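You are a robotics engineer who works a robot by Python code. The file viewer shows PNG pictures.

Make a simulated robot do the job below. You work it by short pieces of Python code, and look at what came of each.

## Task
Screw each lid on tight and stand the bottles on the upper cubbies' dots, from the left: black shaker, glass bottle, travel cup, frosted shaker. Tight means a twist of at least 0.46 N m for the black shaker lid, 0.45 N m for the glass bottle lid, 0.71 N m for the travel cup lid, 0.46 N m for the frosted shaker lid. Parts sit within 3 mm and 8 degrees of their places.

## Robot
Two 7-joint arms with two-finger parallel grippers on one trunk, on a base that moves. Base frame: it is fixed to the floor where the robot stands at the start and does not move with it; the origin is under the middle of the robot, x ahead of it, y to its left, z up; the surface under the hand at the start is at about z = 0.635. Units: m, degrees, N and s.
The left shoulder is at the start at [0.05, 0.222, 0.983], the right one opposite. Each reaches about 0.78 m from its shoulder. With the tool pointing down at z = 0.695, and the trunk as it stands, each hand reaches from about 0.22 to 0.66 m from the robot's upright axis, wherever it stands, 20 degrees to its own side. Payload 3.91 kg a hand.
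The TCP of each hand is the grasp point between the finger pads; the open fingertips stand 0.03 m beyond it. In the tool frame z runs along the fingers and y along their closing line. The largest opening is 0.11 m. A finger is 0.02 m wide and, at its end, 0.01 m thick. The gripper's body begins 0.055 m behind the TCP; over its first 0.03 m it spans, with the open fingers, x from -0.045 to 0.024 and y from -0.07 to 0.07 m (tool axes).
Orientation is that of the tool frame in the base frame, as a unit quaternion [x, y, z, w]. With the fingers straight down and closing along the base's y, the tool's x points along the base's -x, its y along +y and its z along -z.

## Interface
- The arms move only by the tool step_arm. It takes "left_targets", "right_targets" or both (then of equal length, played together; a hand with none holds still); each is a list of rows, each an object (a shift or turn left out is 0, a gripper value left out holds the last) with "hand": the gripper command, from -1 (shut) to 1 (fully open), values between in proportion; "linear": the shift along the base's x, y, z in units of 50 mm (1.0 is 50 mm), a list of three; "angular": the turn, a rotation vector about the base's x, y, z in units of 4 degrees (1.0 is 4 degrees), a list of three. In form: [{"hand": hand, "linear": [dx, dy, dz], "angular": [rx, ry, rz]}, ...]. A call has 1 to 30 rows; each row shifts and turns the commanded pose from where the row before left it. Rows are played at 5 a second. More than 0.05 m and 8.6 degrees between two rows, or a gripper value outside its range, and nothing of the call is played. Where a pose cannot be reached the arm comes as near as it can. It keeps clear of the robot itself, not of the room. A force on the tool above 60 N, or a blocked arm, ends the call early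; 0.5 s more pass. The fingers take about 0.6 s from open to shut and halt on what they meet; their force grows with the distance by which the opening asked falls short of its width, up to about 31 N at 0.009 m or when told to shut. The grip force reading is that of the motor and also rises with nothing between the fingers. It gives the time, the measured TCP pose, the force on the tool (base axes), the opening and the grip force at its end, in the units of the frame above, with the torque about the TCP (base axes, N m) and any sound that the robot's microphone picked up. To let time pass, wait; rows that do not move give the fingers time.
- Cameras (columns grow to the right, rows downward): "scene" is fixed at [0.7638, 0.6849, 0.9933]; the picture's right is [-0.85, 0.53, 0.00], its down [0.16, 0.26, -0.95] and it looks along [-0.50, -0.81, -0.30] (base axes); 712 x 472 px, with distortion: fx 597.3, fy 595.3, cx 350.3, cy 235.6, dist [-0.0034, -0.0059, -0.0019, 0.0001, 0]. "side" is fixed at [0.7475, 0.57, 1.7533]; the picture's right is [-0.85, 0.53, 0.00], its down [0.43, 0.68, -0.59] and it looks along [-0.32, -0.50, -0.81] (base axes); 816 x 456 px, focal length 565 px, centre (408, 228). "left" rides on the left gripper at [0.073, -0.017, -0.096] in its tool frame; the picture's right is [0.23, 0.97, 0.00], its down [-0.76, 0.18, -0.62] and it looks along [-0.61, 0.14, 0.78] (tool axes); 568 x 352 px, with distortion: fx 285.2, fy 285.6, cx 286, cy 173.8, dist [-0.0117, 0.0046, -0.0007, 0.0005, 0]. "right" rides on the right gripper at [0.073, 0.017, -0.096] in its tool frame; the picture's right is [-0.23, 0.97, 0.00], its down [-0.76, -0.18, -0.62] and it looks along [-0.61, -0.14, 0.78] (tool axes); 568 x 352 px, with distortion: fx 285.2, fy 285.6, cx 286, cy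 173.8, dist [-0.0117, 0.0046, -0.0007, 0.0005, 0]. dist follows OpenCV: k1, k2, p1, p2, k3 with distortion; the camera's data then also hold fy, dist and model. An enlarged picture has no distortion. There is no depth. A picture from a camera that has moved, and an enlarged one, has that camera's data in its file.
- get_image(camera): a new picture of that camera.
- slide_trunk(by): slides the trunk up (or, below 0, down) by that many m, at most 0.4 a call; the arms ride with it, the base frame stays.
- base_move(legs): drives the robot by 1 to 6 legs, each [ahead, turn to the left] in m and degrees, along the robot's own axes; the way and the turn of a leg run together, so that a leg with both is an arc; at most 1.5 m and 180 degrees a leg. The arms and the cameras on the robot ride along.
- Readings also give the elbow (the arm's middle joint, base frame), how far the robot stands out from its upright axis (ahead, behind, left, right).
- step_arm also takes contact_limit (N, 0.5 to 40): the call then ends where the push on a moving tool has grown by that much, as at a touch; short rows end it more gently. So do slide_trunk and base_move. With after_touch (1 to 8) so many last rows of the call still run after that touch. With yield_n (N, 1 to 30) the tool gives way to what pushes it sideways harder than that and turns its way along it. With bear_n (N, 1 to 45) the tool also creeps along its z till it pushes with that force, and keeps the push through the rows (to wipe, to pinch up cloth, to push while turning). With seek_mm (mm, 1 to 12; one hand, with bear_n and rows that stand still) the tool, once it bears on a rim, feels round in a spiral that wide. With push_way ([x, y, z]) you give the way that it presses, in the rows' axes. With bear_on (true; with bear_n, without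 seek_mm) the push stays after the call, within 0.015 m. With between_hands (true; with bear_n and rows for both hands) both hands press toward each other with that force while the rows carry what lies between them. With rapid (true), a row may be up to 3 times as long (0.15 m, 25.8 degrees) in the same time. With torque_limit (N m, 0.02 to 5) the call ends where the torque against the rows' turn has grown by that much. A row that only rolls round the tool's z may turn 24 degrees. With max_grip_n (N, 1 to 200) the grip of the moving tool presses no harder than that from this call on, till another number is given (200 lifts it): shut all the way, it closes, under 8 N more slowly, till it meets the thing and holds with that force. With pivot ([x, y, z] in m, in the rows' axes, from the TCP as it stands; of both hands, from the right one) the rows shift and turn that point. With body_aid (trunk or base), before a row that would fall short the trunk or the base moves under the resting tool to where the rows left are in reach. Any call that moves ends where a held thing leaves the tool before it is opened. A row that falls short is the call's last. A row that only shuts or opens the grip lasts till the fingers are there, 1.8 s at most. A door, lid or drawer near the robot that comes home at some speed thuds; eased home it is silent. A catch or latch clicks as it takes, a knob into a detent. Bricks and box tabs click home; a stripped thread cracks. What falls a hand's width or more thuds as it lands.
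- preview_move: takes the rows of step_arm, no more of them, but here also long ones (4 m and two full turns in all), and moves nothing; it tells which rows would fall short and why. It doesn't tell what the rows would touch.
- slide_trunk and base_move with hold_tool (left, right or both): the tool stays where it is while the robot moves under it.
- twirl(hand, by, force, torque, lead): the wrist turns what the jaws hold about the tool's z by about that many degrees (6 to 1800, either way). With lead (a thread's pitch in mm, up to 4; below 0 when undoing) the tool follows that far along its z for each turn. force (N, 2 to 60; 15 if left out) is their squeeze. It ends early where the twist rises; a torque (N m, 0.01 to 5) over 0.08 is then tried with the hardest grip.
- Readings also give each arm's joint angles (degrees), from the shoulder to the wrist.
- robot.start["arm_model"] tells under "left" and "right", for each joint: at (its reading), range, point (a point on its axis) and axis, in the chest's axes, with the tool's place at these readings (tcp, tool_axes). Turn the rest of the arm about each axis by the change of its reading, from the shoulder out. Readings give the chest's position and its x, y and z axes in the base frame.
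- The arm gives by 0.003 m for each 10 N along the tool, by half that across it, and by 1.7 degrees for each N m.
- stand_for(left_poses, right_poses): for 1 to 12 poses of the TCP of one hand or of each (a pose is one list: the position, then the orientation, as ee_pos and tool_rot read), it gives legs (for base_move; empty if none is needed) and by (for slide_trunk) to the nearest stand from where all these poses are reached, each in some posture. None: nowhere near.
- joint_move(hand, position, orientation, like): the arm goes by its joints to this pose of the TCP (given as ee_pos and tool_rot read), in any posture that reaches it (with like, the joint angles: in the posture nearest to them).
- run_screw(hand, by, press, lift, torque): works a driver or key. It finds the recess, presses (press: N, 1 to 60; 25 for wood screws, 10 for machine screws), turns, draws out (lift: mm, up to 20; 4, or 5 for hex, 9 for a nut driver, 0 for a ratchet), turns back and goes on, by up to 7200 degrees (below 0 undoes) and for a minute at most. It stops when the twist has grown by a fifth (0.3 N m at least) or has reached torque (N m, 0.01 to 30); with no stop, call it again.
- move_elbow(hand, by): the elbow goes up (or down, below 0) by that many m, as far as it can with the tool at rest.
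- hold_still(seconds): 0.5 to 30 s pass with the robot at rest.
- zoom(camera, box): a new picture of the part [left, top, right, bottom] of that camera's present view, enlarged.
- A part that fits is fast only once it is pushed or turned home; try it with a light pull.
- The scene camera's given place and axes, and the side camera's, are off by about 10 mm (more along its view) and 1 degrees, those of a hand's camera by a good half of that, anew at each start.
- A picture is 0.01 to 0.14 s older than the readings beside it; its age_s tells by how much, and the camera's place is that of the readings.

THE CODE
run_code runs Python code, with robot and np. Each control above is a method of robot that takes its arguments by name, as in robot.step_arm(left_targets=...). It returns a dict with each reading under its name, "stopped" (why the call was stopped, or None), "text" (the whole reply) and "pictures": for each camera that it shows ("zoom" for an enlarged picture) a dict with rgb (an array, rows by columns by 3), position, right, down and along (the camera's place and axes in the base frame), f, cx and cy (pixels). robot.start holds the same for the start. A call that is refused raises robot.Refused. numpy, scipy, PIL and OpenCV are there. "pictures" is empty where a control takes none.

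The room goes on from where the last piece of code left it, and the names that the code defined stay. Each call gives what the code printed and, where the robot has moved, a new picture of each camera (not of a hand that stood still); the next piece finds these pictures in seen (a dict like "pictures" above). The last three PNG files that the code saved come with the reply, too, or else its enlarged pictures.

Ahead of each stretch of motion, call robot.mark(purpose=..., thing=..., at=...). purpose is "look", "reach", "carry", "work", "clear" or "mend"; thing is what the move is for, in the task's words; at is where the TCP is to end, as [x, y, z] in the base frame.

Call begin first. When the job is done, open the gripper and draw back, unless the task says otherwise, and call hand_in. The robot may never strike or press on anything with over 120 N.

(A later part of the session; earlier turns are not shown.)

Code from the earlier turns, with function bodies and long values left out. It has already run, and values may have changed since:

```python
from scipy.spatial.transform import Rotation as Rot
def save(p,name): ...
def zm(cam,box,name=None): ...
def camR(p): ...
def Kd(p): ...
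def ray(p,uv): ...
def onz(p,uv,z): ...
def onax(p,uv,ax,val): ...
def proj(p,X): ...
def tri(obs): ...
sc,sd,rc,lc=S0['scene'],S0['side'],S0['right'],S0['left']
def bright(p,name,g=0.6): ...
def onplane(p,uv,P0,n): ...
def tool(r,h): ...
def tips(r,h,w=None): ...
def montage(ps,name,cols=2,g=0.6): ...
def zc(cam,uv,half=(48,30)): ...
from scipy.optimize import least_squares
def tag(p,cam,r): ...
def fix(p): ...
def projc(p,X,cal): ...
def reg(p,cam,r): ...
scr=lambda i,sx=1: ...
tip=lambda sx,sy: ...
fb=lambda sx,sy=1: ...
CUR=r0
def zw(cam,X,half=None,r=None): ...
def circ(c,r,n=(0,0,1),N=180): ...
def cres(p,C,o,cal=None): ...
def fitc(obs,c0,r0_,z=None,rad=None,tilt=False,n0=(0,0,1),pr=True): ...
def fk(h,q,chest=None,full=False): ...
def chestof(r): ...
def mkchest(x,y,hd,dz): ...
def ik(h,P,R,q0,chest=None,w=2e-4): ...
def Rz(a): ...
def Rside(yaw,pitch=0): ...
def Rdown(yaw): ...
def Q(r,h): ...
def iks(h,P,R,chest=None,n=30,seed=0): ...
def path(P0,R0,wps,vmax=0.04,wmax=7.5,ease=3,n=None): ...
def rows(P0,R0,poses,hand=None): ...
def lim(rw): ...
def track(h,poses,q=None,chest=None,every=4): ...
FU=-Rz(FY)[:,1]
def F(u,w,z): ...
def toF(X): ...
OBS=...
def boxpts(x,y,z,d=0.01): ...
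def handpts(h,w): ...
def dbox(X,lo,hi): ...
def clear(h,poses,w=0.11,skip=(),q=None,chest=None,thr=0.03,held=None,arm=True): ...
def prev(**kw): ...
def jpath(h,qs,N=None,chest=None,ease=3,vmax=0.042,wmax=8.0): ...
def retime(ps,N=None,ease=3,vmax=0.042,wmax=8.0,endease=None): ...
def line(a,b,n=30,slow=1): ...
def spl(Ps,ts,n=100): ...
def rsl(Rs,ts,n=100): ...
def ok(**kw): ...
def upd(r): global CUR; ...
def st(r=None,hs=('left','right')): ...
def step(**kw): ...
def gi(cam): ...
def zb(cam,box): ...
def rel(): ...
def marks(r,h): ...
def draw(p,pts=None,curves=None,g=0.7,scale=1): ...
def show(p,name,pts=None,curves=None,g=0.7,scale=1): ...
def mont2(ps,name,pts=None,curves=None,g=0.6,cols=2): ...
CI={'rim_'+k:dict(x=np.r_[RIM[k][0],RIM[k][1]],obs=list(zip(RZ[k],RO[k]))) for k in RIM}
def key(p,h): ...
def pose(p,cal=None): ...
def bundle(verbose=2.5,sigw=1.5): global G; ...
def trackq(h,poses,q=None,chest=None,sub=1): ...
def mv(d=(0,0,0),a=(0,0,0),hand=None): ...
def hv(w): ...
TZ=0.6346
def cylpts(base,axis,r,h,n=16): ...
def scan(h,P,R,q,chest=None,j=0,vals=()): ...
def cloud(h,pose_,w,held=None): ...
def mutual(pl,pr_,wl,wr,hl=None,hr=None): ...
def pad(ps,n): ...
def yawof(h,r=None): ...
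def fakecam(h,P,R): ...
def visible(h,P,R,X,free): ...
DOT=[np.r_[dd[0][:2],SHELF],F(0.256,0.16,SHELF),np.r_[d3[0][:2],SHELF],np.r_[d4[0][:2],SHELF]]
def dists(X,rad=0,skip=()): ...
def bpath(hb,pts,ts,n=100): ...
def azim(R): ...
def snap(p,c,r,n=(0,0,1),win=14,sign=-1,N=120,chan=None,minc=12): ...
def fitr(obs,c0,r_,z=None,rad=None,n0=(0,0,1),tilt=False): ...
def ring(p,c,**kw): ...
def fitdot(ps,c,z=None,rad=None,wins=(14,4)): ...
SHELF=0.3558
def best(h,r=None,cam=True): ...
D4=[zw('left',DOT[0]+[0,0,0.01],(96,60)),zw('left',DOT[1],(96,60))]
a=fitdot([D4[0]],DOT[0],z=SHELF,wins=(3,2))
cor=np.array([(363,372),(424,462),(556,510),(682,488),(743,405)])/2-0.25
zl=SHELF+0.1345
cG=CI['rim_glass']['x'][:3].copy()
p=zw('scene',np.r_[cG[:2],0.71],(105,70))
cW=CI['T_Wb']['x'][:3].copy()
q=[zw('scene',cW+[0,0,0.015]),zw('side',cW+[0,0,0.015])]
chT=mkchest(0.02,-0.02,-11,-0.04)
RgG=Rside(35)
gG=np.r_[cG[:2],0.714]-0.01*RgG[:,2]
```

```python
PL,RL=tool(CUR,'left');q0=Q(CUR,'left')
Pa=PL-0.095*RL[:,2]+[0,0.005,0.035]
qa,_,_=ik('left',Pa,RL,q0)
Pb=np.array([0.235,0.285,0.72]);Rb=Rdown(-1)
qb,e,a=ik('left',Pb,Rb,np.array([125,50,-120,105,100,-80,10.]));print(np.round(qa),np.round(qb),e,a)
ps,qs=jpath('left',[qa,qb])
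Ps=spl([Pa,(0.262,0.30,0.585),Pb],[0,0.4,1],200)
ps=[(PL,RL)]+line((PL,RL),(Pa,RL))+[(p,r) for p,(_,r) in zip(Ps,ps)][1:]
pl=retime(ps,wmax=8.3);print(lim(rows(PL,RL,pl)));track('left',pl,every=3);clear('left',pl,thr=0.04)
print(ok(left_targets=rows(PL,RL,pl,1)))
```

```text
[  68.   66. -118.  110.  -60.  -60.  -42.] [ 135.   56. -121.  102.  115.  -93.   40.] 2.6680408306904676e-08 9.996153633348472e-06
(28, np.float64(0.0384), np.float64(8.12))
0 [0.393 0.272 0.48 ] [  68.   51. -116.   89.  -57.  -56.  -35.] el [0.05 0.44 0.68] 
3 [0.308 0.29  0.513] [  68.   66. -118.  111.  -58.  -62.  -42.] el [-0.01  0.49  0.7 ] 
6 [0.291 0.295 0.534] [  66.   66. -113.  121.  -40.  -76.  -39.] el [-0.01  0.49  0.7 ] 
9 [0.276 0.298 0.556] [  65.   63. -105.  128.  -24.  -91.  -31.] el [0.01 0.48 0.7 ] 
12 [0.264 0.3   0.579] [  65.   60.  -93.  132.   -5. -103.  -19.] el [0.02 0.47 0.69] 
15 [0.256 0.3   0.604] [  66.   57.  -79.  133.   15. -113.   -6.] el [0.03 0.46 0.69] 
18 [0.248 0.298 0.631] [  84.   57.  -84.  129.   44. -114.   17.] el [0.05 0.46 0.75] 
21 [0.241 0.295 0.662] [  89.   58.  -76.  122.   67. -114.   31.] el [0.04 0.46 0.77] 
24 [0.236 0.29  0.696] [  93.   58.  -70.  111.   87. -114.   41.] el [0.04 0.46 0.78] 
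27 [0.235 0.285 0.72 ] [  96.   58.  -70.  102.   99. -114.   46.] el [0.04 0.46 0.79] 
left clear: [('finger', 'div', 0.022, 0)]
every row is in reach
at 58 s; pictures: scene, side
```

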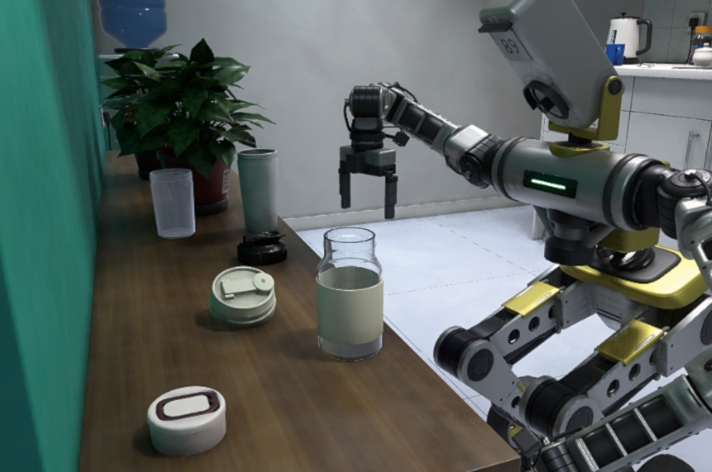

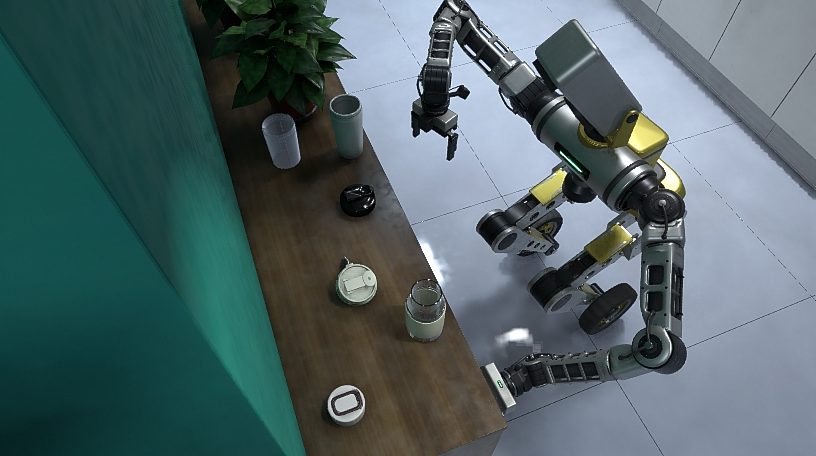

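```python
robot.mark(purpose='reach',thing='glass bottle lid',at=[float(cW[0]),float(cW[1]),0.668])
r=step(left_targets=rows(PL,RL,pl,hv(0.099)))
if r['stopped'] is None:
    r=upd(robot.slide_trunk(by=0.16));st()
```

```text
t 64.1 stopped None base [-0.1795, -0.0012, -0.2] chest [-0.18, -0.0005, 0.7637]
left [0.2347 0.2847 0.7195] z [ 0.004  0.004 -1.   ] x [-1.     0.012 -0.004] w 0.0989 g 0.1 F [0.3, 0.1, -0.6] T [0.0, 0.02, -0.03] q [104.1, 58.8, -79.9, 102.6, 102.4, -109.9, 45.9] el [0.0356, 0.4672, 0.807]
right [ 0.1321 -0.2801  0.7051] z [ 0.002  0.002 -1.   ] x [-0.971 -0.238 -0.002] w 0.11 g 0.0 F [0.9, -0.4, -0.2] T [-0.02, 0.01, -0.02] q [-26.4, 111.7, 48.1, 126.7, 117.3, -93.2, 37.1] el [-0.0623, -0.4915, 0.8686]
  * left joints allow a turn about the tool's z of [210.0, -130.0]
t 66.6 stopped None base [-0.1795, -0.0012, -0.2] chest [-0.1807, -0.0, 0.9215]
left [0.2344 0.284  0.8787] z [ 0.004  0.004 -1.   ] x [-1.     0.012 -0.004] w 0.0989 g 0.0 F [0.1, 0.7, 0.4] T [0.0, 0.01, -0.02] q [105.7, 58.8, -81.9, 102.6, 103.0, -109.1, 45.7] el [0.0339, 0.4669, 0.9734]
right [ 0.1327 -0.2807  0.8648] z [ 0.002  0.004 -1.   ] x [-0.971 -0.238 -0.002] w 0.11 g 0.2 F [-0.2, 0.3, -0.9] T [0.04, 0.03, 0.0] q [-25.8, 111.9, 47.5, 126.6, 117.6, -93.1, 37.0] el [-0.0621, -0.4908, 1.027]
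at 67 s; pictures: scene, right, left, side
```

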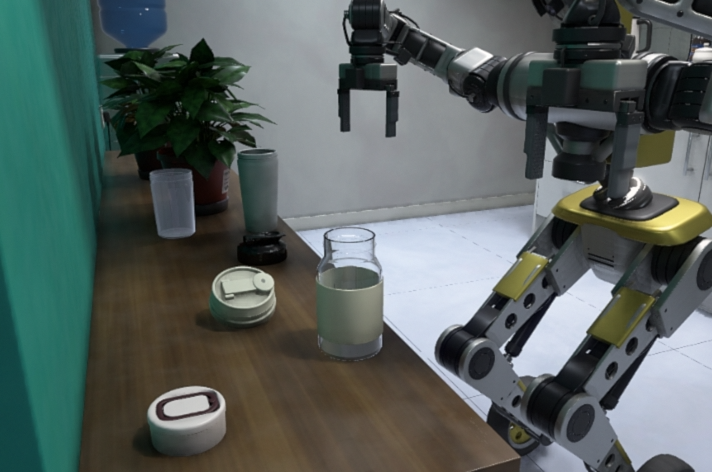

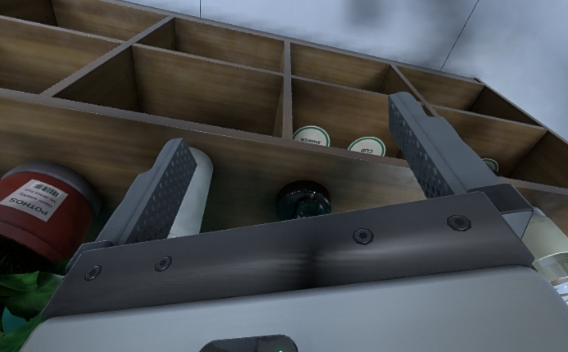

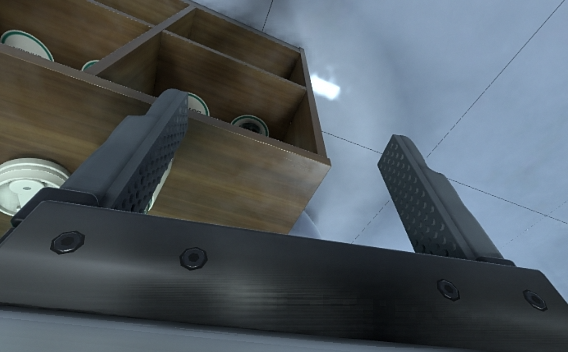

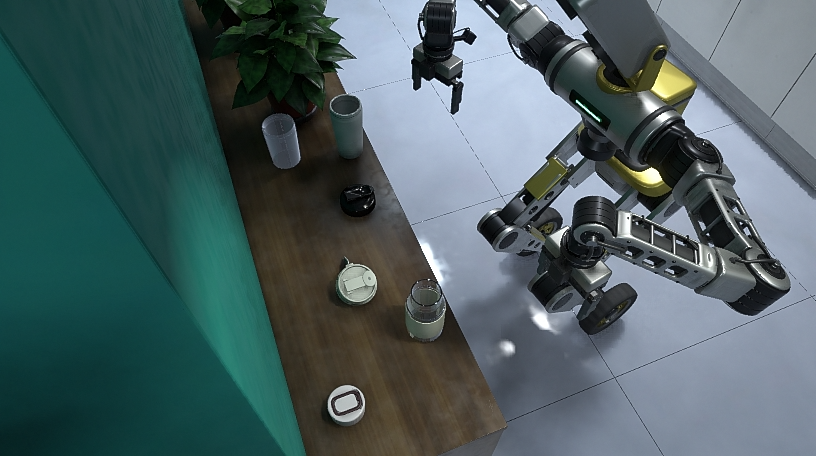

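```python
def arc(b,leg):
    L,t=leg;h=np.radians(b[2]);a=np.radians(t);c=L if abs(a)<1e-6 else 2*L/a*np.sin(a/2)
    return np.array([b[0]+c*np.cos(h+a/2),b[1]+c*np.sin(h+a/2),b[2]+t])
def ride(pose_,b0,b1):
    D=Rz(b1[2]-b0[2]);return (np.r_[b1[:2],0]+D@(pose_[0]-np.r_[b0[:2],0]),D@pose_[1])
bnow=np.array([-0.180,0.0,-0.2]);leg=[0.19,-10.5];bT=arc(bnow,leg);print(bT,toF(np.r_[bT[:2],0]))
RgG=Rside(45);gG=np.r_[cG[:2],0.714]-0.011*RgG[:,2]
preG=(gG-0.10*RgG[:,2]+[0,0,0.02],RgG);Pj,Rj=ride(preG,bT,bnow);print(Pj,azim(Rj))
for seed in([60,15,-115,115,-40,-65,-65],[75,10,-125,115,-30,-75,-60],[45,15,-100,115,-40,-55,-85]):
    qj,e,a=ik('right',Pj,Rj,np.array(seed,float));print(np.round(qj),e,a,fk('right',qj,None,True)[2][3])
    ps,qs=jpath('right',[Q(CUR,'right'),qj]);print(np.round([p[0] for p in ps[::22]],2).tolist());print(np.round([p[1][:,2] for p in ps[::22]],2).tolist());clear('right',ps[::5],arm=False,thr=0.08)
    mutual([tool(CUR,'left')]*10,ps[::22],0.1,0.11)
```

```text
[  0.0089  -0.018  -10.7   ] [ 0.4712 -0.3073  0.    ]
[0.1358 0.1218 0.734 ] 55.50000000000001
[  70.   16. -117.  124.  -43.  -62.  -74.] 1.3848154562973706e-08 4.982177557229912e-06 [ 0.1392 -0.289   0.8136]
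[[0.13, -0.28, 0.86], [0.16, -0.34, 0.82], [0.18, -0.38, 0.77], [0.2, -0.38, 0.71], [0.23, -0.34, 0.67], [0.26, -0.27, 0.65], [0.28, -0.17, 0.66], [0.27, -0.05, 0.69], [0.22, 0.05, 0.72], [0.14, 0.12, 0.73]]
[[0.0, 0.0, -1.0], [0.14, -0.04, -0.99], [0.24, -0.08, -0.97], [0.34, -0.11, -0.93], [0.45, -0.11, -0.88], [0.6, -0.06, -0.79], [0.76, 0.07, -0.65], [0.86, 0.28, -0.43], [0.81, 0.55, -0.19], [0.58, 0.81, -0.01]]
right clear: [('finger', 'travel', -0.01, 16), ('finger', 'lidA', -0.007, 23), ('finger', 'top', 0.011, 29), ('body', 'travel', 0.028, 15), ('finger', 'div', 0.033, 23), ('body', 'top', 0.07, 24), ('body', 'lidA', 0.074, 24)]
mutual [0.436 0.494 0.532 0.536 0.505 0.453 0.364 0.251 0.144 0.155]
[  82.    9. -127.  124.  -40.  -72.  -63.] 1.1217258455428329e-08 4.225959739180427e-06 [ 0.1608 -0.2541  0.8668]
[[0.13, -0.28, 0.86], [0.16, -0.35, 0.82], [0.17, -0.38, 0.77], [0.2, -0.37, 0.71], [0.23, -0.32, 0.67], [0.26, -0.24, 0.66], [0.28, -0.13, 0.67], [0.27, -0.02, 0.7], [0.22, 0.07, 0.73], [0.14, 0.12, 0.73]]
[[0.0, 0.0, -1.0], [0.13, -0.04, -0.99], [0.22, -0.07, -0.97], [0.3, -0.09, -0.95], [0.42, -0.09, -0.91], [0.58, -0.04, -0.82], [0.75, 0.07, -0.66], [0.86, 0.27, -0.43], [0.82, 0.54, -0.17], [0.58, 0.81, -0.0]]
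right clear: [('finger', 'lidA', -0.002, 23), ('finger', 'travel', 0.002, 16), ('finger', 'top', 0.021, 20), ('body', 'travel', 0.034, 15), ('finger', 'div', 0.038, 21), ('body', 'lidA', 0.077, 22), ('body', 'top', 0.08, 23)]
mutual [0.436 0.496 0.532 0.527 0.486 0.423 0.329 0.219 0.122 0.154]
[  53.   22. -101.  124.  -43.  -50.  -90.] 1.4072322397807768e-08 4.251740932793214e-06 [ 0.0923 -0.3159  0.7469]
[[0.13, -0.28, 0.86], [0.16, -0.34, 0.82], [0.19, -0.38, 0.77], [0.21, -0.38, 0.72], [0.23, -0.35, 0.67], [0.26, -0.29, 0.65], [0.28, -0.19, 0.64], [0.27, -0.08, 0.67], [0.23, 0.03, 0.7], [0.14, 0.12, 0.73]]
[[0.0, 0.0, -1.0], [0.16, -0.03, -0.99], [0.27, -0.08, -0.96], [0.38, -0.1, -0.92], [0.49, -0.1, -0.86], [0.63, -0.04, -0.78], [0.76, 0.1, -0.64], [0.84, 0.31, -0.45], [0.8, 0.56, -0.22], [0.58, 0.81, -0.01]]
right clear: [('finger', 'travel', -0.018, 17), ('finger', 'lidA', -0.006, 24), ('finger', 'top', 0.008, 30), ('finger', 'div', 0.023, 24), ('body', 'travel', 0.025, 15), ('body', 'top', 0.061, 26), ('cam', 'travel', 0.068, 23), ('body', 'div', 0.071, 25), ('body', 'lidA', 0.071, 25), ('cam', 'top', 0.08, 26)]
mutual [0.436 0.49  0.53  0.542 0.523 0.477 0.397 0.284 0.17  0.156]
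at 67 s; pictures: none, as the robot has not moved
```

```python
PR,RR=tool(CUR,'right')
qj,e,a=ik('right',Pj,Rj,np.array([60,15,-115,115,-40,-65,-65.]))
psj,qs=jpath('right',[Q(CUR,'right'),qj])
C=[]
for mids,ts_ in(([(0.15,-0.30,0.74),(0.20,-0.18,0.70)],[0,0.25,0.6,1]),([(0.13,-0.28,0.72),(0.19,-0.12,0.70)],[0,0.3,0.65,1]),([(0.16,-0.27,0.77),(0.20,-0.10,0.72)],[0,0.3,0.65,1])):
    Ps=spl([PR]+mids+[Pj],ts_,200)
    ps=[(PR,RR)]+[(p,r) for p,(_,r) in zip(Ps,psj)][1:]
    pr_=retime(ps,wmax=8.3);print(lim(rows(PR,RR,pr_)));track('right',pr_,every=4);clear('right',pr_,thr=0.06);C.append(pr_)
    print(ok(right_targets=rows(PR,RR,pr_,1)))
```

```text
(30, np.float64(0.0391), np.float64(8.12))
0 [ 0.133 -0.284  0.854] [-26. 111.  47. 128. 115. -92.  37.] el [-0.07 -0.5   1.02] 
4 [ 0.152 -0.299  0.736] [-39. 103.  34. 140.  75. -76.  33.] el [-0.07 -0.51  0.97] 
8 [ 0.186 -0.244  0.707] [-54. 123.  36. 142.  52. -65.  32.] el [ 0.02 -0.47  1.01] 
12 [ 0.2   -0.179  0.7  ] [-65. 137.  40. 143.  30. -71.  27.] el [ 0.08 -0.41  1.  ] 
13 [ 0.2   -0.164  0.7  ] [-65. 143.  38. 143.  25. -72.  28.] el [ 0.1  -0.39  1.01] FAIL 0.004 0.4
14 [ 0.199 -0.148  0.701] [-65. 146.  37. 143.  20. -72.  25.] el [ 0.11 -0.38  1.01] FAIL 0.006 1.2
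15 [ 0.197 -0.132  0.701] [-65. 146.  36. 143.  15. -70.  20.] el [ 0.11 -0.38  1.01] FAIL 0.013 3.2
16 [ 0.195 -0.114  0.702] [-65. 146.  35. 143.  10. -68.  15.] el [ 0.11 -0.38  1.01] FAIL 0.020 5.2
17 [ 0.192 -0.096  0.704] [-65. 146.  35. 143.   4. -66.  10.] el [ 0.11 -0.38  1.01] FAIL 0.026 7.1
18 [ 0.189 -0.078  0.705] [-65. 146.  34. 143.  -2. -64.   5.] el [ 0.11 -0.38  1.01] FAIL 0.033 9.0
19 [ 0.185 -0.059  0.707] [-65. 146.  34. 143.  -7. -62.   0.] el [ 0.11 -0.38  1.01] FAIL 0.040 10.7
20 [ 0.181 -0.04   0.709] [-65. 146.  34. 143. -12. -60.  -5.] el [ 0.11 -0.38  1.01] FAIL 0.047 12.2
21 [ 0.176 -0.02   0.711] [-65. 146.  34. 143. -17. -58. -10.] el [ 0.11 -0.38  1.01] FAIL 0.054 13.6
22 [0.171 0.    0.714] [-65. 146.  35. 143. -21. -56. -16.] el [ 0.11 -0.38  1.01] FAIL 0.062 14.7
23 [0.166 0.021 0.717] [-65. 146.  36. 143. -24. -53. -21.] el [ 0.11 -0.38  1.01] FAIL 0.071 15.7
24 [0.16  0.041 0.72 ] [-65. 146.  37. 143. -27. -51. -27.] el [ 0.11 -0.38  1.01] FAIL 0.080 16.4
25 [0.154 0.062 0.723] [-65. 146.  39. 143. -30. -48. -33.] el [ 0.11 -0.38  1.01] FAIL 0.089 17.1
26 [0.148 0.083 0.727] [-65. 146.  41. 142. -33. -44. -38.] el [ 0.11 -0.38  1.02] FAIL 0.099 17.7
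27 [0.142 0.103 0.73 ] [-65. 146.  43. 141. -36. -41. -43.] el [ 0.11 -0.38  1.02] FAIL 0.109 18.0
28 [0.138 0.116 0.733] [-65. 146.  44. 141. -37. -38. -46.] el [ 0.11 -0.38  1.02] FAIL 0.115 18.2
29 [0.136 0.122 0.734] [-65. 146.  44. 141. -38. -37. -47.] el [ 0.11 -0.38  1.02] FAIL 0.118 18.2
right clear: []
right hand would fall short: row 15, 16, 17, 18, 19, 20, 21, 22, 23, 24, 25, 26, 27, 28, 29, 30 (row 15: joint 1, 2, 4 at its end (1 is at the shoulder); short by 0.01 m and 5.0 degrees; another posture of the arm reaches the last pose; with body_aid the robot looks for a place from which the rows are in reach)
(30, np.float64(0.0407), np.float64(8.13))
0 [ 0.132 -0.281  0.854] [-26. 111.  47. 128. 115. -91.  38.] el [-0.06 -0.49  1.02] 
4 [ 0.13  -0.28   0.725] [-65. 102.  60. 143.  73. -81.  37.] el [-0.06 -0.51  0.95] FAIL 0.007 1.8
5 [ 0.131 -0.278  0.717] [-65. 103.  57. 143.  68. -79.  32.] el [-0.05 -0.51  0.95] FAIL 0.012 3.0
6 [ 0.137 -0.267  0.713] [-65. 107.  54. 143.  64. -77.  30.] el [-0.03 -0.5   0.95] FAIL 0.014 3.4
7 [ 0.147 -0.25   0.709] [-65. 114.  52. 143.  60. -75.  30.] el [-0.   -0.49  0.97] FAIL 0.015 3.3
8 [ 0.157 -0.231  0.706] [-65. 121.  49. 143.  55. -73.  31.] el [ 0.03 -0.47  0.98] FAIL 0.014 2.9
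9 [ 0.166 -0.21   0.704] [-65. 128.  47. 143.  50. -73.  33.] el [ 0.05 -0.45  0.99] FAIL 0.012 2.3
10 [ 0.175 -0.189  0.702] [-65. 136.  46. 143.  44. -72.  34.] el [ 0.08 -0.42  1.  ] FAIL 0.009 1.7
11 [ 0.182 -0.168  0.701] [-65. 142.  44. 143.  39. -73.  36.] el [ 0.1  -0.39  1.01] FAIL 0.006 1.0
12 [ 0.187 -0.149  0.7  ] [-65. 146.  43. 143.  34. -73.  34.] el [ 0.11 -0.38  1.02] FAIL 0.005 1.1
13 [ 0.189 -0.131  0.7  ] [-65. 146.  42. 143.  30. -71.  28.] el [ 0.11 -0.38  1.02] FAIL 0.012 3.1
14 [ 0.19  -0.114  0.7  ] [-65. 146.  42. 143.  25. -69.  22.] el [ 0.11 -0.38  1.02] FAIL 0.019 5.1
15 [ 0.189 -0.098  0.7  ] [-65. 146.  41. 143.  20. -67.  17.] el [ 0.11 -0.38  1.02] FAIL 0.026 7.0
16 [ 0.188 -0.082  0.701] [-65. 146.  40. 143.  15. -65.  12.] el [ 0.11 -0.38  1.02] FAIL 0.033 8.8
17 [ 0.186 -0.065  0.703] [-65. 146.  39. 143.   9. -63.   7.] el [ 0.11 -0.38  1.01] FAIL 0.039 10.5
18 [ 0.184 -0.049  0.704] [-65. 146.  39. 143.   3. -61.   2.] el [ 0.11 -0.38  1.01] FAIL 0.046 12.0
19 [ 0.181 -0.032  0.706] [-65. 146.  38. 143.  -2. -59.  -2.] el [ 0.11 -0.38  1.01] FAIL 0.052 13.4
20 [ 0.178 -0.015  0.709] [-65. 146.  38. 143.  -8. -57.  -7.] el [ 0.11 -0.38  1.01] FAIL 0.059 14.5
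21 [0.174 0.002 0.711] [-65. 146.  38. 143. -13. -55. -12.] el [ 0.11 -0.38  1.01] FAIL 0.065 15.5
22 [0.17  0.019 0.714] [-65. 146.  38. 143. -17. -54. -18.] el [ 0.11 -0.38  1.01] FAIL 0.072 16.3
23 [0.165 0.037 0.717] [-65. 146.  39. 143. -21. -52. -23.] el [ 0.11 -0.38  1.01] FAIL 0.080 16.9
24 [0.16  0.054 0.72 ] [-65. 146.  39. 143. -25. -49. -29.] el [ 0.11 -0.38  1.01] FAIL 0.087 17.3
25 [0.154 0.072 0.724] [-65. 146.  40. 143. -28. -47. -34.] el [ 0.11 -0.38  1.02] FAIL 0.095 17.7
26 [0.148 0.09  0.727] [-65. 146.  42. 142. -32. -44. -39.] el [ 0.11 -0.38  1.02] FAIL 0.103 18.1
27 [0.142 0.106 0.731] [-65. 146.  43. 141. -35. -40. -43.] el [ 0.11 -0.38  1.02] FAIL 0.111 18.2
28 [0.138 0.117 0.733] [-65. 146.  44. 141. -37. -38. -46.] el [ 0.11 -0.38  1.02] FAIL 0.116 18.2
29 [0.136 0.122 0.734] [-65. 146.  44. 141. -38. -37. -47.] el [ 0.11 -0.38  1.02] FAIL 0.118 18.2
right clear: []
right hand would fall short: row 5, 6, 7, 15, 16, 17, 18, 19, 20, 21, 22, 23, 24, 25, 26, 27, 28, 29, 30 (row 5: joint 4 at its end (1 is at the shoulder); short by 0.017 m and 6.0 degrees; another posture of the arm reaches the last pose; with body_aid the robot looks for a place from which the rows are in reach)
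(29, np.float64(0.032), np.float64(8.19))
0 [ 0.135 -0.281  0.855] [-26. 111.  47. 128. 115. -91.  38.] el [-0.06 -0.49  1.02] 
4 [ 0.162 -0.268  0.767] [-38. 113.  40. 141.  80. -74.  35.] el [-0.04 -0.49  1.01] 
8 [ 0.187 -0.194  0.733] [-53. 135.  43. 143.  57. -67.  37.] el [ 0.05 -0.42  1.04] 
11 [ 0.198 -0.131  0.722] [-65. 146.  50. 142.  41. -75.  30.] el [ 0.11 -0.38  1.02] FAIL 0.003 0.8
12 [ 0.2   -0.113  0.72 ] [-65. 146.  49. 143.  36. -73.  25.] el [ 0.11 -0.38  1.02] FAIL 0.012 3.0
13 [ 0.2   -0.096  0.72 ] [-65. 146.  48. 143.  31. -71.  20.] el [ 0.11 -0.38  1.02] FAIL 0.019 4.9
14 [ 0.199 -0.08   0.72 ] [-65. 146.  48. 143.  26. -69.  14.] el [ 0.11 -0.38  1.02] FAIL 0.026 6.8
15 [ 0.198 -0.064  0.72 ] [-65. 146.  47. 143.  21. -66.   9.] el [ 0.11 -0.38  1.02] FAIL 0.033 8.6
16 [ 0.195 -0.048  0.72 ] [-65. 146.  45. 143.  15. -64.   4.] el [ 0.11 -0.38  1.02] FAIL 0.040 10.3
17 [ 0.192 -0.033  0.721] [-65. 146.  44. 143.   9. -61.  -1.] el [ 0.11 -0.38  1.02] FAIL 0.047 11.8
18 [ 0.188 -0.017  0.721] [-65. 146.  43. 143.   3. -59.  -5.] el [ 0.11 -0.38  1.02] FAIL 0.053 13.2
19 [ 0.184 -0.001  0.722] [-65. 146.  42. 143.  -3. -57. -10.] el [ 0.11 -0.38  1.02] FAIL 0.060 14.4
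20 [0.179 0.015 0.722] [-65. 146.  42. 143.  -8. -55. -15.] el [ 0.11 -0.38  1.02] FAIL 0.067 15.4
21 [0.174 0.03  0.723] [-65. 146.  41. 143. -14. -53. -20.] el [ 0.11 -0.38  1.02] FAIL 0.075 16.3
22 [0.168 0.046 0.724] [-65. 146.  41. 143. -18. -51. -24.] el [ 0.11 -0.38  1.02] FAIL 0.082 16.9
23 [0.162 0.062 0.726] [-65. 146.  41. 143. -23. -49. -30.] el [ 0.11 -0.38  1.02] FAIL 0.089 17.3
24 [0.156 0.078 0.728] [-65. 146.  42. 142. -27. -46. -34.] el [ 0.11 -0.38  1.02] FAIL 0.097 17.8
25 [0.149 0.093 0.73 ] [-65. 146.  42. 142. -31. -43. -39.] el [ 0.11 -0.38  1.02] FAIL 0.104 18.1
26 [0.142 0.108 0.732] [-65. 146.  43. 141. -35. -40. -43.] el [ 0.11 -0.38  1.02] FAIL 0.111 18.2
27 [0.138 0.118 0.733] [-65. 146.  44. 141. -37. -38. -46.] el [ 0.11 -0.38  1.02] FAIL 0.116 18.2
28 [0.136 0.122 0.734] [-65. 146.  44. 141. -38. -37. -47.] el [ 0.11 -0.38  1.02] FAIL 0.118 18.2
right clear: []
right hand would fall short: row 13, 14, 15, 16, 17, 18, 19, 20, 21, 22, 23, 24, 25, 26, 27, 28, 29 (row 13: joint 1, 2, 4 at its end (1 is at the shoulder); short by 0.02 m and 8.0 degrees; another posture of the arm reaches the last pose; with body_aid the robot looks for a place from which the rows are in reach)
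at 67 s; pictures: scene, side
```

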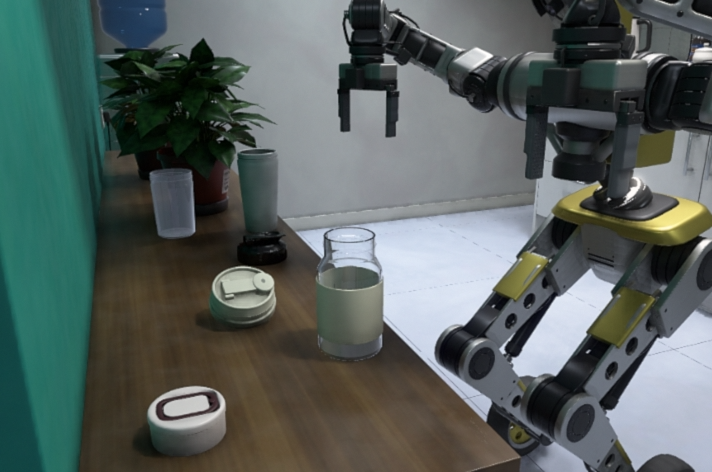

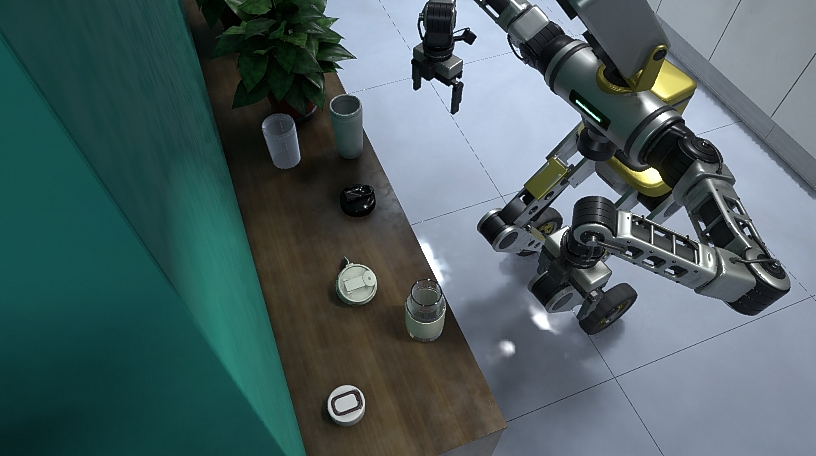

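```python
def mind(h,poses,w=0.11,skip=()):
    X=np.vstack(list(handpts(h,w).values()))[::3]
    return min(min(dists(p+X@r.T,0,skip).values()) for p,r in poses)
qR=Q(CUR,'right');res=[]
for m1,m2 in(((5,88,5,126,112,-90,35),(40,50,-60,128,60,-85,0)),((0,85,10,126,112,-90,35),(35,45,-55,130,50,-80,-10)),((10,85,-5,128,112,-95,35),(45,45,-70,130,60,-90,0)),((-5,80,5,125,105,-85,35),(25,45,-50,130,50,-75,-10)),((15,88,-5,130,115,-95,35),(55,48,-80,130,65,-95,5))):
    ps,qs=jpath('right',[qR,m1,m2,qj]);ps=[(PR,RR)]+ps[3:-1]+[(Pj,Rj)]
    pr_=retime(ps,wmax=8.4);T=trackq('right',pr_)
    print(len(pr_),np.round(T[-1,:7]),'maxerr',T[:,7].max().round(4),'clear',round(mind('right',pr_),3),np.round([p[0] for p in pr_[::5]],2).tolist());res.append(pr_)
```

```text
35 [-65. 146.  44. 141. -38. -37. -47.] maxerr 0.1183 clear 0.063 [[0.13, -0.29, 0.86], [0.12, -0.26, 0.72], [0.14, -0.17, 0.63], [0.17, -0.09, 0.62], [0.19, -0.02, 0.63], [0.19, 0.04, 0.67], [0.16, 0.1, 0.71]]
36 [-65. 146.  44. 141. -38. -37. -47.] maxerr 0.1183 clear 0.058 [[0.13, -0.29, 0.86], [0.12, -0.26, 0.73], [0.15, -0.16, 0.65], [0.18, -0.08, 0.64], [0.19, -0.01, 0.66], [0.18, 0.06, 0.69], [0.16, 0.1, 0.72], [0.14, 0.12, 0.73]]
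36 [-65. 146.  44. 141. -38. -37. -47.] maxerr 0.1183 clear 0.1 [[0.13, -0.29, 0.86], [0.08, -0.26, 0.71], [0.1, -0.16, 0.63], [0.13, -0.09, 0.61], [0.16, -0.03, 0.62], [0.17, 0.04, 0.65], [0.16, 0.09, 0.7], [0.14, 0.12, 0.73]]
37 [-65. 146.  44. 141. -38. -37. -47.] maxerr 0.1183 clear 0.08 [[0.13, -0.29, 0.86], [0.12, -0.28, 0.7], [0.13, -0.17, 0.63], [0.15, -0.08, 0.62], [0.17, -0.01, 0.64], [0.17, 0.06, 0.67], [0.15, 0.1, 0.71], [0.14, 0.12, 0.73]]
35 [-65. 146.  44. 141. -38. -37. -47.] maxerr 0.1183 clear 0.087 [[0.13, -0.29, 0.86], [0.08, -0.25, 0.72], [0.09, -0.18, 0.63], [0.13, -0.13, 0.6], [0.17, -0.06, 0.61], [0.18, 0.02, 0.64], [0.16, 0.09, 0.7]]
at 67 s; pictures: none, as the robot has not moved
```

```python
rs=np.random.RandomState(1);Xh=np.vstack(list(handpts('right',0.11).values()))[::12]
def evalq(q):
    ps=[fk('right',qR+(q-qR)*t) for t in np.linspace(0,1,12)];Pp=np.array([p[0] for p in ps])
    d=Pp[-1]-Pp[0];d/=np.linalg.norm(d);dev=np.linalg.norm(np.cross(Pp-Pp[0],d),axis=1).max();sink=min(Pp[0,2],Pp[-1,2])-Pp[:,2].min()
    X=np.vstack([p+Xh@r.T for p,r in ps]);c=min(dists(X).values())
    body=(X[:,0]+0.18).min()
    rem=max(np.linalg.norm(Pp[-1]-Pj)/0.04,np.degrees(Rot.from_matrix(ps[-1][1]@Rj.T).magnitude())/8)
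    return c,dev,sink,body,rem
out=[]
for i in range(2500):
    q=rs.uniform([50,5,-135,110,-60,-105,-100],[120,50,-80,136,100,-30,30]);e=evalq(q)
    if e[0]>0.06 and e[1]<0.17 and e[2]<0.04 and e[3]>0.13: out.append((e[4],q,e))
out.sort(key=lambda t:t[0])
for _,q,e in out[:10]: P,R=fk('right',q);print(np.round(q),np.round(e,3),np.round(P,2),np.round(R[:,2],2),np.round(R[:,0],2))
```

```text
[101.  26. -94. 136.  48. -50. -82.] [0.062 0.106 0.026 0.204 5.6  ] [0.13 0.08 0.83] [ 0.37  0.74 -0.57] [0.67 0.22 0.71]
[ 97.   5. -88. 130.  50. -49. -80.] [0.063 0.143 0.037 0.147 6.492] [0.04 0.18 0.84] [ 0.1   0.83 -0.54] [0.68 0.34 0.65]
[ 105.   42. -104.  133.   66.  -37.  -96.] [0.067 0.083 0.    0.204 7.212] [0.18 0.01 0.8 ] [ 0.3   0.69 -0.66] [0.83 0.15 0.54]
[ 99.   8. -82. 130.  69. -49. -90.] [0.075 0.131 0.035 0.146 7.415] [0.02 0.16 0.87] [-0.01  0.8  -0.6 ] [0.72 0.42 0.55]
[ 116.   10. -114.  133.   63.  -43.  -95.] [0.075 0.098 0.    0.19  7.478] [0.09 0.07 0.74] [ 0.21  0.47 -0.86] [0.55 0.66 0.5 ]
[ 106.   16. -133.  135.   29.  -64.  -94.] [0.063 0.106 0.    0.204 7.538] [ 0.17 -0.04  0.66] [ 0.57  0.25 -0.79] [0.39 0.76 0.52]
[120.  10. -86. 120.  85. -79. -93.] [0.081 0.075 0.017 0.2   7.641] [0.14 0.08 0.89] [ 0.5   0.28 -0.82] [0.73 0.38 0.57]
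[ 119.   11. -119.  131.   46.  -84.  -59.] [0.071 0.093 0.022 0.201 7.709] [ 0.23 -0.03  0.79] [ 0.83  0.02 -0.55] [0.55 0.15 0.83]
[  87.   18. -109.  133.   44.  -51.  -87.] [0.068 0.119 0.    0.179 7.782] [0.07 0.08 0.69] [ 0.12  0.6  -0.79] [0.76 0.45 0.47]
[ 109.   33. -114.  127.   62.  -59.  -99.] [0.061 0.085 0.    0.204 8.124] [ 0.23 -0.05  0.74] [ 0.47  0.24 -0.85] [0.78 0.33 0.53]
at 67 s; pictures: none, as the robot has not moved
```

```python
def score(q):
    c,dev,sink,body,rem=evalq(q)
    return rem+300*max(0,0.065-c)+200*max(0,dev-0.16)+300*max(0,sink-0.035)+200*max(0,0.19-body)+0.03*abs(q[4]+40)+0.02*abs(q[6]+70)+0.5*max(0,q[3]-134)+0.1*max(0,q[5]+45)
bq=out[0][1].copy();bs=score(bq)
for i in range(1500):
    q=bq+rs.randn(7)*rs.choice([1,3,8]);s_=score(q)
    if s_<bs:bq,bs=q,s_
Pq,Rq=fk('right',bq);print(np.round(bq),np.round(evalq(bq),3),Pq,Rq[:,2],Rq[:,0],fk('right',bq,None,True)[2][[3,5]])
chT=mkchest(*bT,-0.062);a0=ride((Pq,Rq),bnow,bT);print(a0[0])
BASE=bT
ps=[a0]+line(a0,(gG-0.085*RgG[:,2]+[0,0,0.005],RgG))+line((gG-0.085*RgG[:,2]+[0,0,0.005],RgG),(gG,RgG),slow=1.8)
pr_=retime(ps);track('right',pr_,bq,chT,every=2);clear('right',pr_,q=bq,chest=chT);BASE=None
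```

```text
[ 125.    7. -101.  134.   46.  -67.  -72.] [0.065 0.1   0.035 0.191 4.244] [0.1366 0.1055 0.8666] [ 0.6621  0.5526 -0.5061] [0.3706 0.3456 0.8621] [[ 0.1161 -0.2371  1.0883]
 [ 0.0108  0.0006  0.9628]]
[0.3394 0.028  0.8666]
0 [0.34  0.03  0.858] [ 123.    6. -103.  135.   41.  -68.  -70.] el [ 0.26 -0.3   1.08] 
2 [0.344 0.038 0.809] [ 110.    3. -115.  135.   11.  -74.  -62.] el [ 0.29 -0.29  1.02] 
4 [0.35  0.05  0.745] [  96.   -1. -131.  126.  -24.  -78.  -54.] el [ 0.31 -0.28  0.94] 
6 [0.37  0.073 0.718] [  90.   -4. -135.  114.  -35.  -76.  -49.] el [ 0.31 -0.26  0.91] 
8 [0.399 0.102 0.715] [  89.   -8. -132.  105.  -32.  -70.  -47.] el [ 0.31 -0.24  0.9 ] 
10 [0.412 0.115 0.714] [  89.  -10. -132.  101.  -32.  -67.  -46.] el [ 0.31 -0.23  0.9 ] 
right clear: [('finger', 'glass', 0.013, 8), ('body', 'glass', 0.023, 10)]
at 67 s; pictures: none, as the robot has not moved
```

```python
def score2(q):
    wr=fk('right',q,None,True)[2][5]
    return score(q)+0.12*max(0,q[0]-88)+200*max(0,0.04-wr[0])
cand=[]
for k in range(3):
    bq=out[[0,2,8][k]][1].copy();bs=score2(bq)
    for i in range(900):
        q=bq+rs.randn(7)*rs.choice([1,3,8]);s_=score2(q)
        if s_<bs:bq,bs=q,s_
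    Pq,Rq=fk('right',bq);print(round(bs,1),np.round(bq),np.round(evalq(bq),3),Pq,Rq[:,2],fk('right',bq,None,True)[2][[3,5]].round(2).tolist());cand.append((bs,bq))
bq=min(cand,key=lambda t:t[0])[1];Pq,Rq=fk('right',bq);a0=ride((Pq,Rq),bnow,bT);print(a0[0])
BASE=bT
ps=[a0]+line(a0,(gG-0.085*RgG[:,2]+[0,0,0.005],RgG))+line((gG-0.085*RgG[:,2]+[0,0,0.005],RgG),(gG,RgG),slow=1.8)
pr_=retime(ps);track('right',pr_,bq,chT,every=2);clear('right',pr_,q=bq,chest=chT);BASE=None
```

```text
8.7 [ 88.  16. -90. 134.  44. -61. -92.] [0.065 0.119 0.024 0.193 5.624] [0.1039 0.1142 0.7965] [ 0.3103  0.7179 -0.6232] [[0.16, -0.29, 0.91], [0.04, -0.02, 0.91]]
8.8 [  87.   33.  -84.  134.   57.  -46. -118.] [0.065 0.104 0.033 0.204 4.853] [0.1447 0.0704 0.8344] [ 0.2616  0.8026 -0.5361] [[0.13, -0.37, 0.91], [0.09, -0.08, 0.94]]
8.6 [ 87.  15. -92. 134.  42. -70. -91.] [0.065 0.119 0.021 0.199 5.684] [0.1185 0.1004 0.778 ] [ 0.411   0.619  -0.6693] [[0.16, -0.28, 0.91], [0.04, -0.02, 0.91]]
[0.3207 0.0263 0.778 ]
0 [0.322 0.028 0.775] [ 86.  15. -93. 134.  38. -70. -91.] el [ 0.29 -0.36  0.9 ] 
2 [0.33  0.035 0.76 ] [  80.   15. -100.  134.   15.  -68.  -89.] el [ 0.29 -0.36  0.87] 
4 [0.341 0.045 0.74 ] [  70.   17. -107.  130.  -14.  -62.  -87.] el [ 0.27 -0.36  0.82] 
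6 [0.352 0.055 0.719] [  62.   17. -111.  120.  -44.  -56.  -78.] el [ 0.25 -0.36  0.78] 
8 [0.383 0.086 0.716] [  63.   11. -109.  110.  -42.  -53.  -76.] el [ 0.27 -0.33  0.78] 
10 [0.408 0.111 0.714] [  63.    6. -107.  102.  -41.  -49.  -75.] el [ 0.27 -0.3   0.78] 
11 [0.412 0.115 0.714] [  63.    5. -107.  101.  -41.  -49.  -74.] el [ 0.27 -0.3   0.78] 
right clear: [('fore', 'travel', -0.021, 5), ('finger', 'glass', 0.013, 9), ('body', 'glass', 0.023, 11)]
at 67 s; pictures: none, as the robot has not moved
```

```python
def clear(h,poses,w=0.11,skip=(),q=None,chest=None,thr=0.03,held=None,arm=True):
    best_={};q=Q(CUR,h) if q is None else q
    for i,(p,r) in enumerate(poses):
        parts={k:(p+v@r.T,0) for k,v in handpts(h,w[i] if isinstance(w,list) else w).items()}
        if held is not None: parts['held']=(p+held@r.T,0)
        if arm:
            q,e,a=ik(h,p,r,q,chest);pts=fk(h,q,chest,True)[2]
            parts['fore']=(np.linspace(pts[3],pts[5],10),0.05);parts['upper']=(np.linspace(pts[1],pts[3],8),0.055);parts['elbow']=(pts[3][None],0.072)
        for k,(X,rad) in parts.items():
            for o,d in dists(X,rad,skip).items():
                if d<best_.get((k,o),(9,))[0]: best_[(k,o)]=(d,i)
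    print(h,'clear:',[(k,o,round(float(d),3),i) for (k,o),(d,i) in sorted(best_.items(),key=lambda t:t[1][0]) if d<thr])
def score2(q):
    wr=fk('right',q,None,True)[2][5]
    return score(q)+0.3*abs(q[0]-112)+0.2*max(0,q[1]-8)+200*max(0,0.04-wr[0])
bq=np.array([112,7,-103,134,45,-67,-75.]);bs=score2(bq)
for i in range(1200):
    q=bq+rs.randn(7)*rs.choice([1,3,6]);s_=score2(q)
    if s_<bs:bq,bs=q,s_
Pq,Rq=fk('right',bq);print(round(bs,1),np.round(bq),np.round(evalq(bq),3),Pq,Rq[:,2],fk('right',bq,None,True)[2][[3,5]].round(2).tolist())
a0=ride((Pq,Rq),bnow,bT);print(a0[0])
BASE=bT
ps=[a0]+line(a0,(gG-0.085*RgG[:,2]+[0,0,0.005],RgG))+line((gG-0.085*RgG[:,2]+[0,0,0.005],RgG),(gG,RgG),slow=1.8)
pr_=retime(ps);track('right',pr_,bq,chT,every=2);clear('right',pr_,q=bq,chest=chT,thr=0.08);BASE=None
ps,qs=jpath('right',[qR,bq]);mutual([tool(CUR,'left')]*10,ps[::22],0.1,0.11)
print('elbow sweep',min(min(dists(np.linspace(*fk('right',q,None,True)[2][[3,5]],8),0.06).values()) for q in qs[::10]))
```

```text
8.4 [ 112.    8. -106.  131.   44.  -74.  -76.] [0.065 0.098 0.015 0.202 5.616] [0.173  0.0715 0.7996] [ 0.6891  0.3898 -0.6108] [[0.15, -0.25, 1.03], [0.04, -0.0, 0.92]]
[ 0.369  -0.0121  0.7996]
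0 [ 0.368 -0.009  0.796] [ 111.    8. -107.  132.   40.  -74.  -74.] el [ 0.29 -0.32  1.02] 
2 [0.364 0.009 0.775] [ 104.    7. -114.  133.   17.  -75.  -68.] el [ 0.3  -0.32  0.99] 
4 [0.358 0.032 0.747] [  95.    5. -124.  129.  -12.  -76.  -62.] el [ 0.31 -0.31  0.93] 
6 [0.352 0.055 0.719] [  86.    2. -133.  119.  -38.  -75.  -55.] el [ 0.31 -0.29  0.89] 
8 [0.384 0.086 0.716] [  86.   -3. -130.  110.  -36.  -70.  -52.] el [ 0.31 -0.27  0.89] 
10 [0.408 0.111 0.714] [  85.   -6. -128.  102.  -34.  -65.  -51.] el [ 0.31 -0.25  0.89] 
11 [0.412 0.115 0.714] [  85.   -7. -128.  101.  -34.  -65.  -50.] el [ 0.31 -0.25  0.88] 
right clear: [('finger', 'glass', 0.013, 9), ('body', 'glass', 0.023, 11), ('body', 'top', 0.032, 11), ('fore', 'top', 0.04, 11), ('finger', 'lidT', 0.046, 11), ('body', 'div', 0.047, 11), ('elbow', 'travel', 0.05, 6), ('body', 'lidT', 0.061, 11), ('cam', 'glass', 0.062, 11), ('upper', 'travel', 0.067, 6), ('finger', 'top', 0.067, 11), ('fore', 'travel', 0.072, 6), ('fore', 'div', 0.074, 11)]
mutual [0.436 0.475 0.486 0.467 0.421 0.354 0.253 0.154 0.104 0.117]
elbow sweep 0.10700253271231244
at 67 s; pictures: none, as the robot has not moved
```

```python
robot.mark(purpose='reach',thing='glass bottle',at=gG.tolist())
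try:
    r=upd(robot.joint_move(hand='right',position=Pq.tolist(),orientation=Rot.from_matrix(Rq).as_quat().tolist(),like=bq.tolist()));st()
except robot.Refused as e: print('refused',e)
```

```text
t 71.6 stopped None base [-0.1795, -0.0012, -0.2] chest [-0.1807, 0.0001, 0.9219]
left [0.2353 0.2839 0.8786] z [ 0.006  0.004 -1.   ] x [-1.     0.012 -0.006] w 0.0989 g 0.0 F [0.3, 1.0, 0.2] T [-0.01, 0.03, -0.01] q [105.6, 58.8, -81.7, 102.6, 102.9, -109.2, 45.8] el [0.0339, 0.4669, 0.9734]
right [0.1721 0.0729 0.7996] z [ 0.689  0.387 -0.613] x [0.501 0.357 0.788] w 0.11 g 0.0 F [-0.1, 0.2, -1.3] T [0.02, 0.03, 0.01] q [111.3, 8.6, -105.8, 131.0, 43.8, -74.9, -76.3] el [0.1473, -0.2495, 1.0256]
at 72 s; pictures: scene, right, side
```

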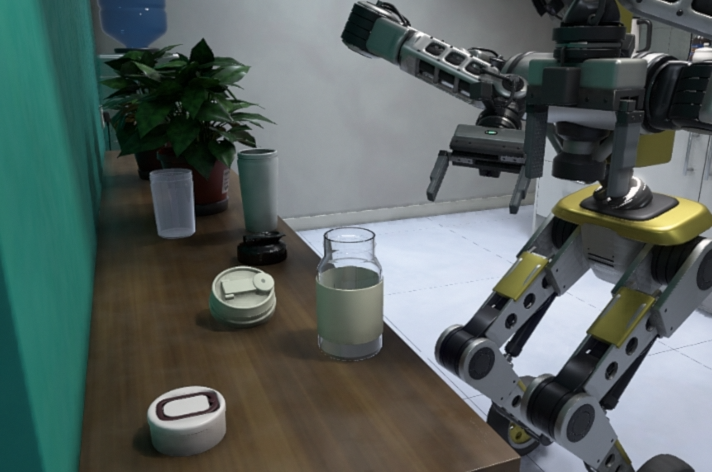

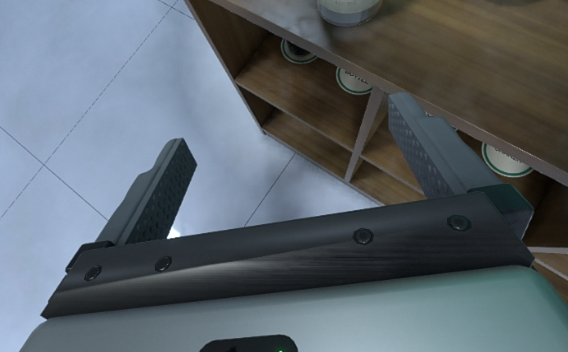

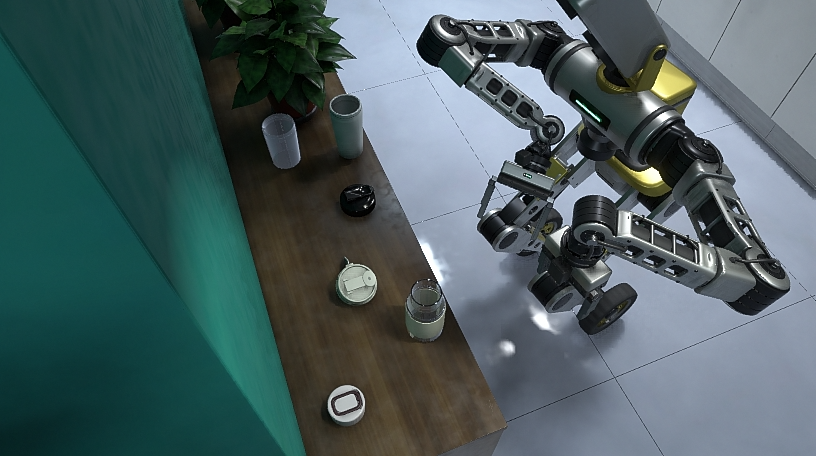

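```python
def sweep(leg,held={},ws={'left':0.11,'right':0.11},skip=(),thr=0.06,b0=None,dz=0):
    global BASE
    b0=np.array(CUR['robot x, y, heading']) if b0 is None else b0
    for h in('left','right'):
        bb={};pts0=fk(h,Q(CUR,h),None,True)[2]
        for t in np.linspace(0,1,11):
            b=arc(b0,[leg[0]*t,leg[1]*t]);BASE=b;p,r=ride(tool(CUR,h),b0,b);p=p+[0,0,dz*t]
            pts=np.array([ride((x,np.eye(3)),b0,b)[0] for x in pts0])+[0,0,dz*t]
            parts={'hand':(cloud(h,(p,r),ws[h]),0),'fore':(np.linspace(pts[3],pts[5],10),0.05),'upper':(np.linspace(pts[1],pts[3],8),0.055),'elbow':(pts[3][None],0.072)}
            if h in held: parts['held']=(p+held[h]@r.T,0)
            for k,(X,rad) in parts.items():
                for o,d in dists(X,rad,skip).items():
                    if d<bb.get((k,o),(9,))[0]: bb[(k,o)]=(d,t)
        print(h,[(k,o,round(float(d),3),round(float(i),1)) for (k,o),(d,i) in sorted(bb.items(),key=lambda t:t[1][0]) if d<thr])
    BASE=None
    kn=[toF(np.r_[b[:2],0]+Rz(b[2])@[0.235,s*0.19,0])[1] for b in[arc(b0,[leg[0]*t,leg[1]*t]) for t in np.linspace(0,1,11)] for s in(1,-1)]
    print('knee gap',round(-max(kn),3),'end',arc(b0,leg))
sweep(leg)
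robot.mark(purpose='reach',thing='glass bottle and glass bottle lid',at=gG.tolist())
r=upd(robot.base_move(legs=[leg]));st()
```

```text
left []
right [('hand', 'glass', 0.037, 1.0)]
knee gap 0.071 end [  0.0094  -0.0192 -10.7   ]
t 73.5 stopped None base [0.0101, -0.0176, -10.8] chest [0.0116, -0.0168, 0.9226]
left [0.4709 0.1856 0.8806] z [ 0.004  0.004 -1.   ] x [-0.98   0.197 -0.004] w 0.0989 g 0.0 F [0.0, -0.5, 0.3] T [0.04, 0.01, 0.03] q [105.6, 58.7, -81.6, 102.5, 102.9, -109.2, 45.8] el [0.3075, 0.3994, 0.9695]
right [ 0.3711 -0.0117  0.7993] z [ 0.748  0.254 -0.613] x [0.558 0.26  0.788] w 0.11 g 0.1 F [-0.4, 0.2, 0.6] T [0.0, 0.02, 0.02] q [111.3, 8.6, -105.9, 131.1, 43.6, -75.0, -76.1] el [0.2918, -0.3181, 1.0234]
at 74 s; pictures: scene, right, left, side
```

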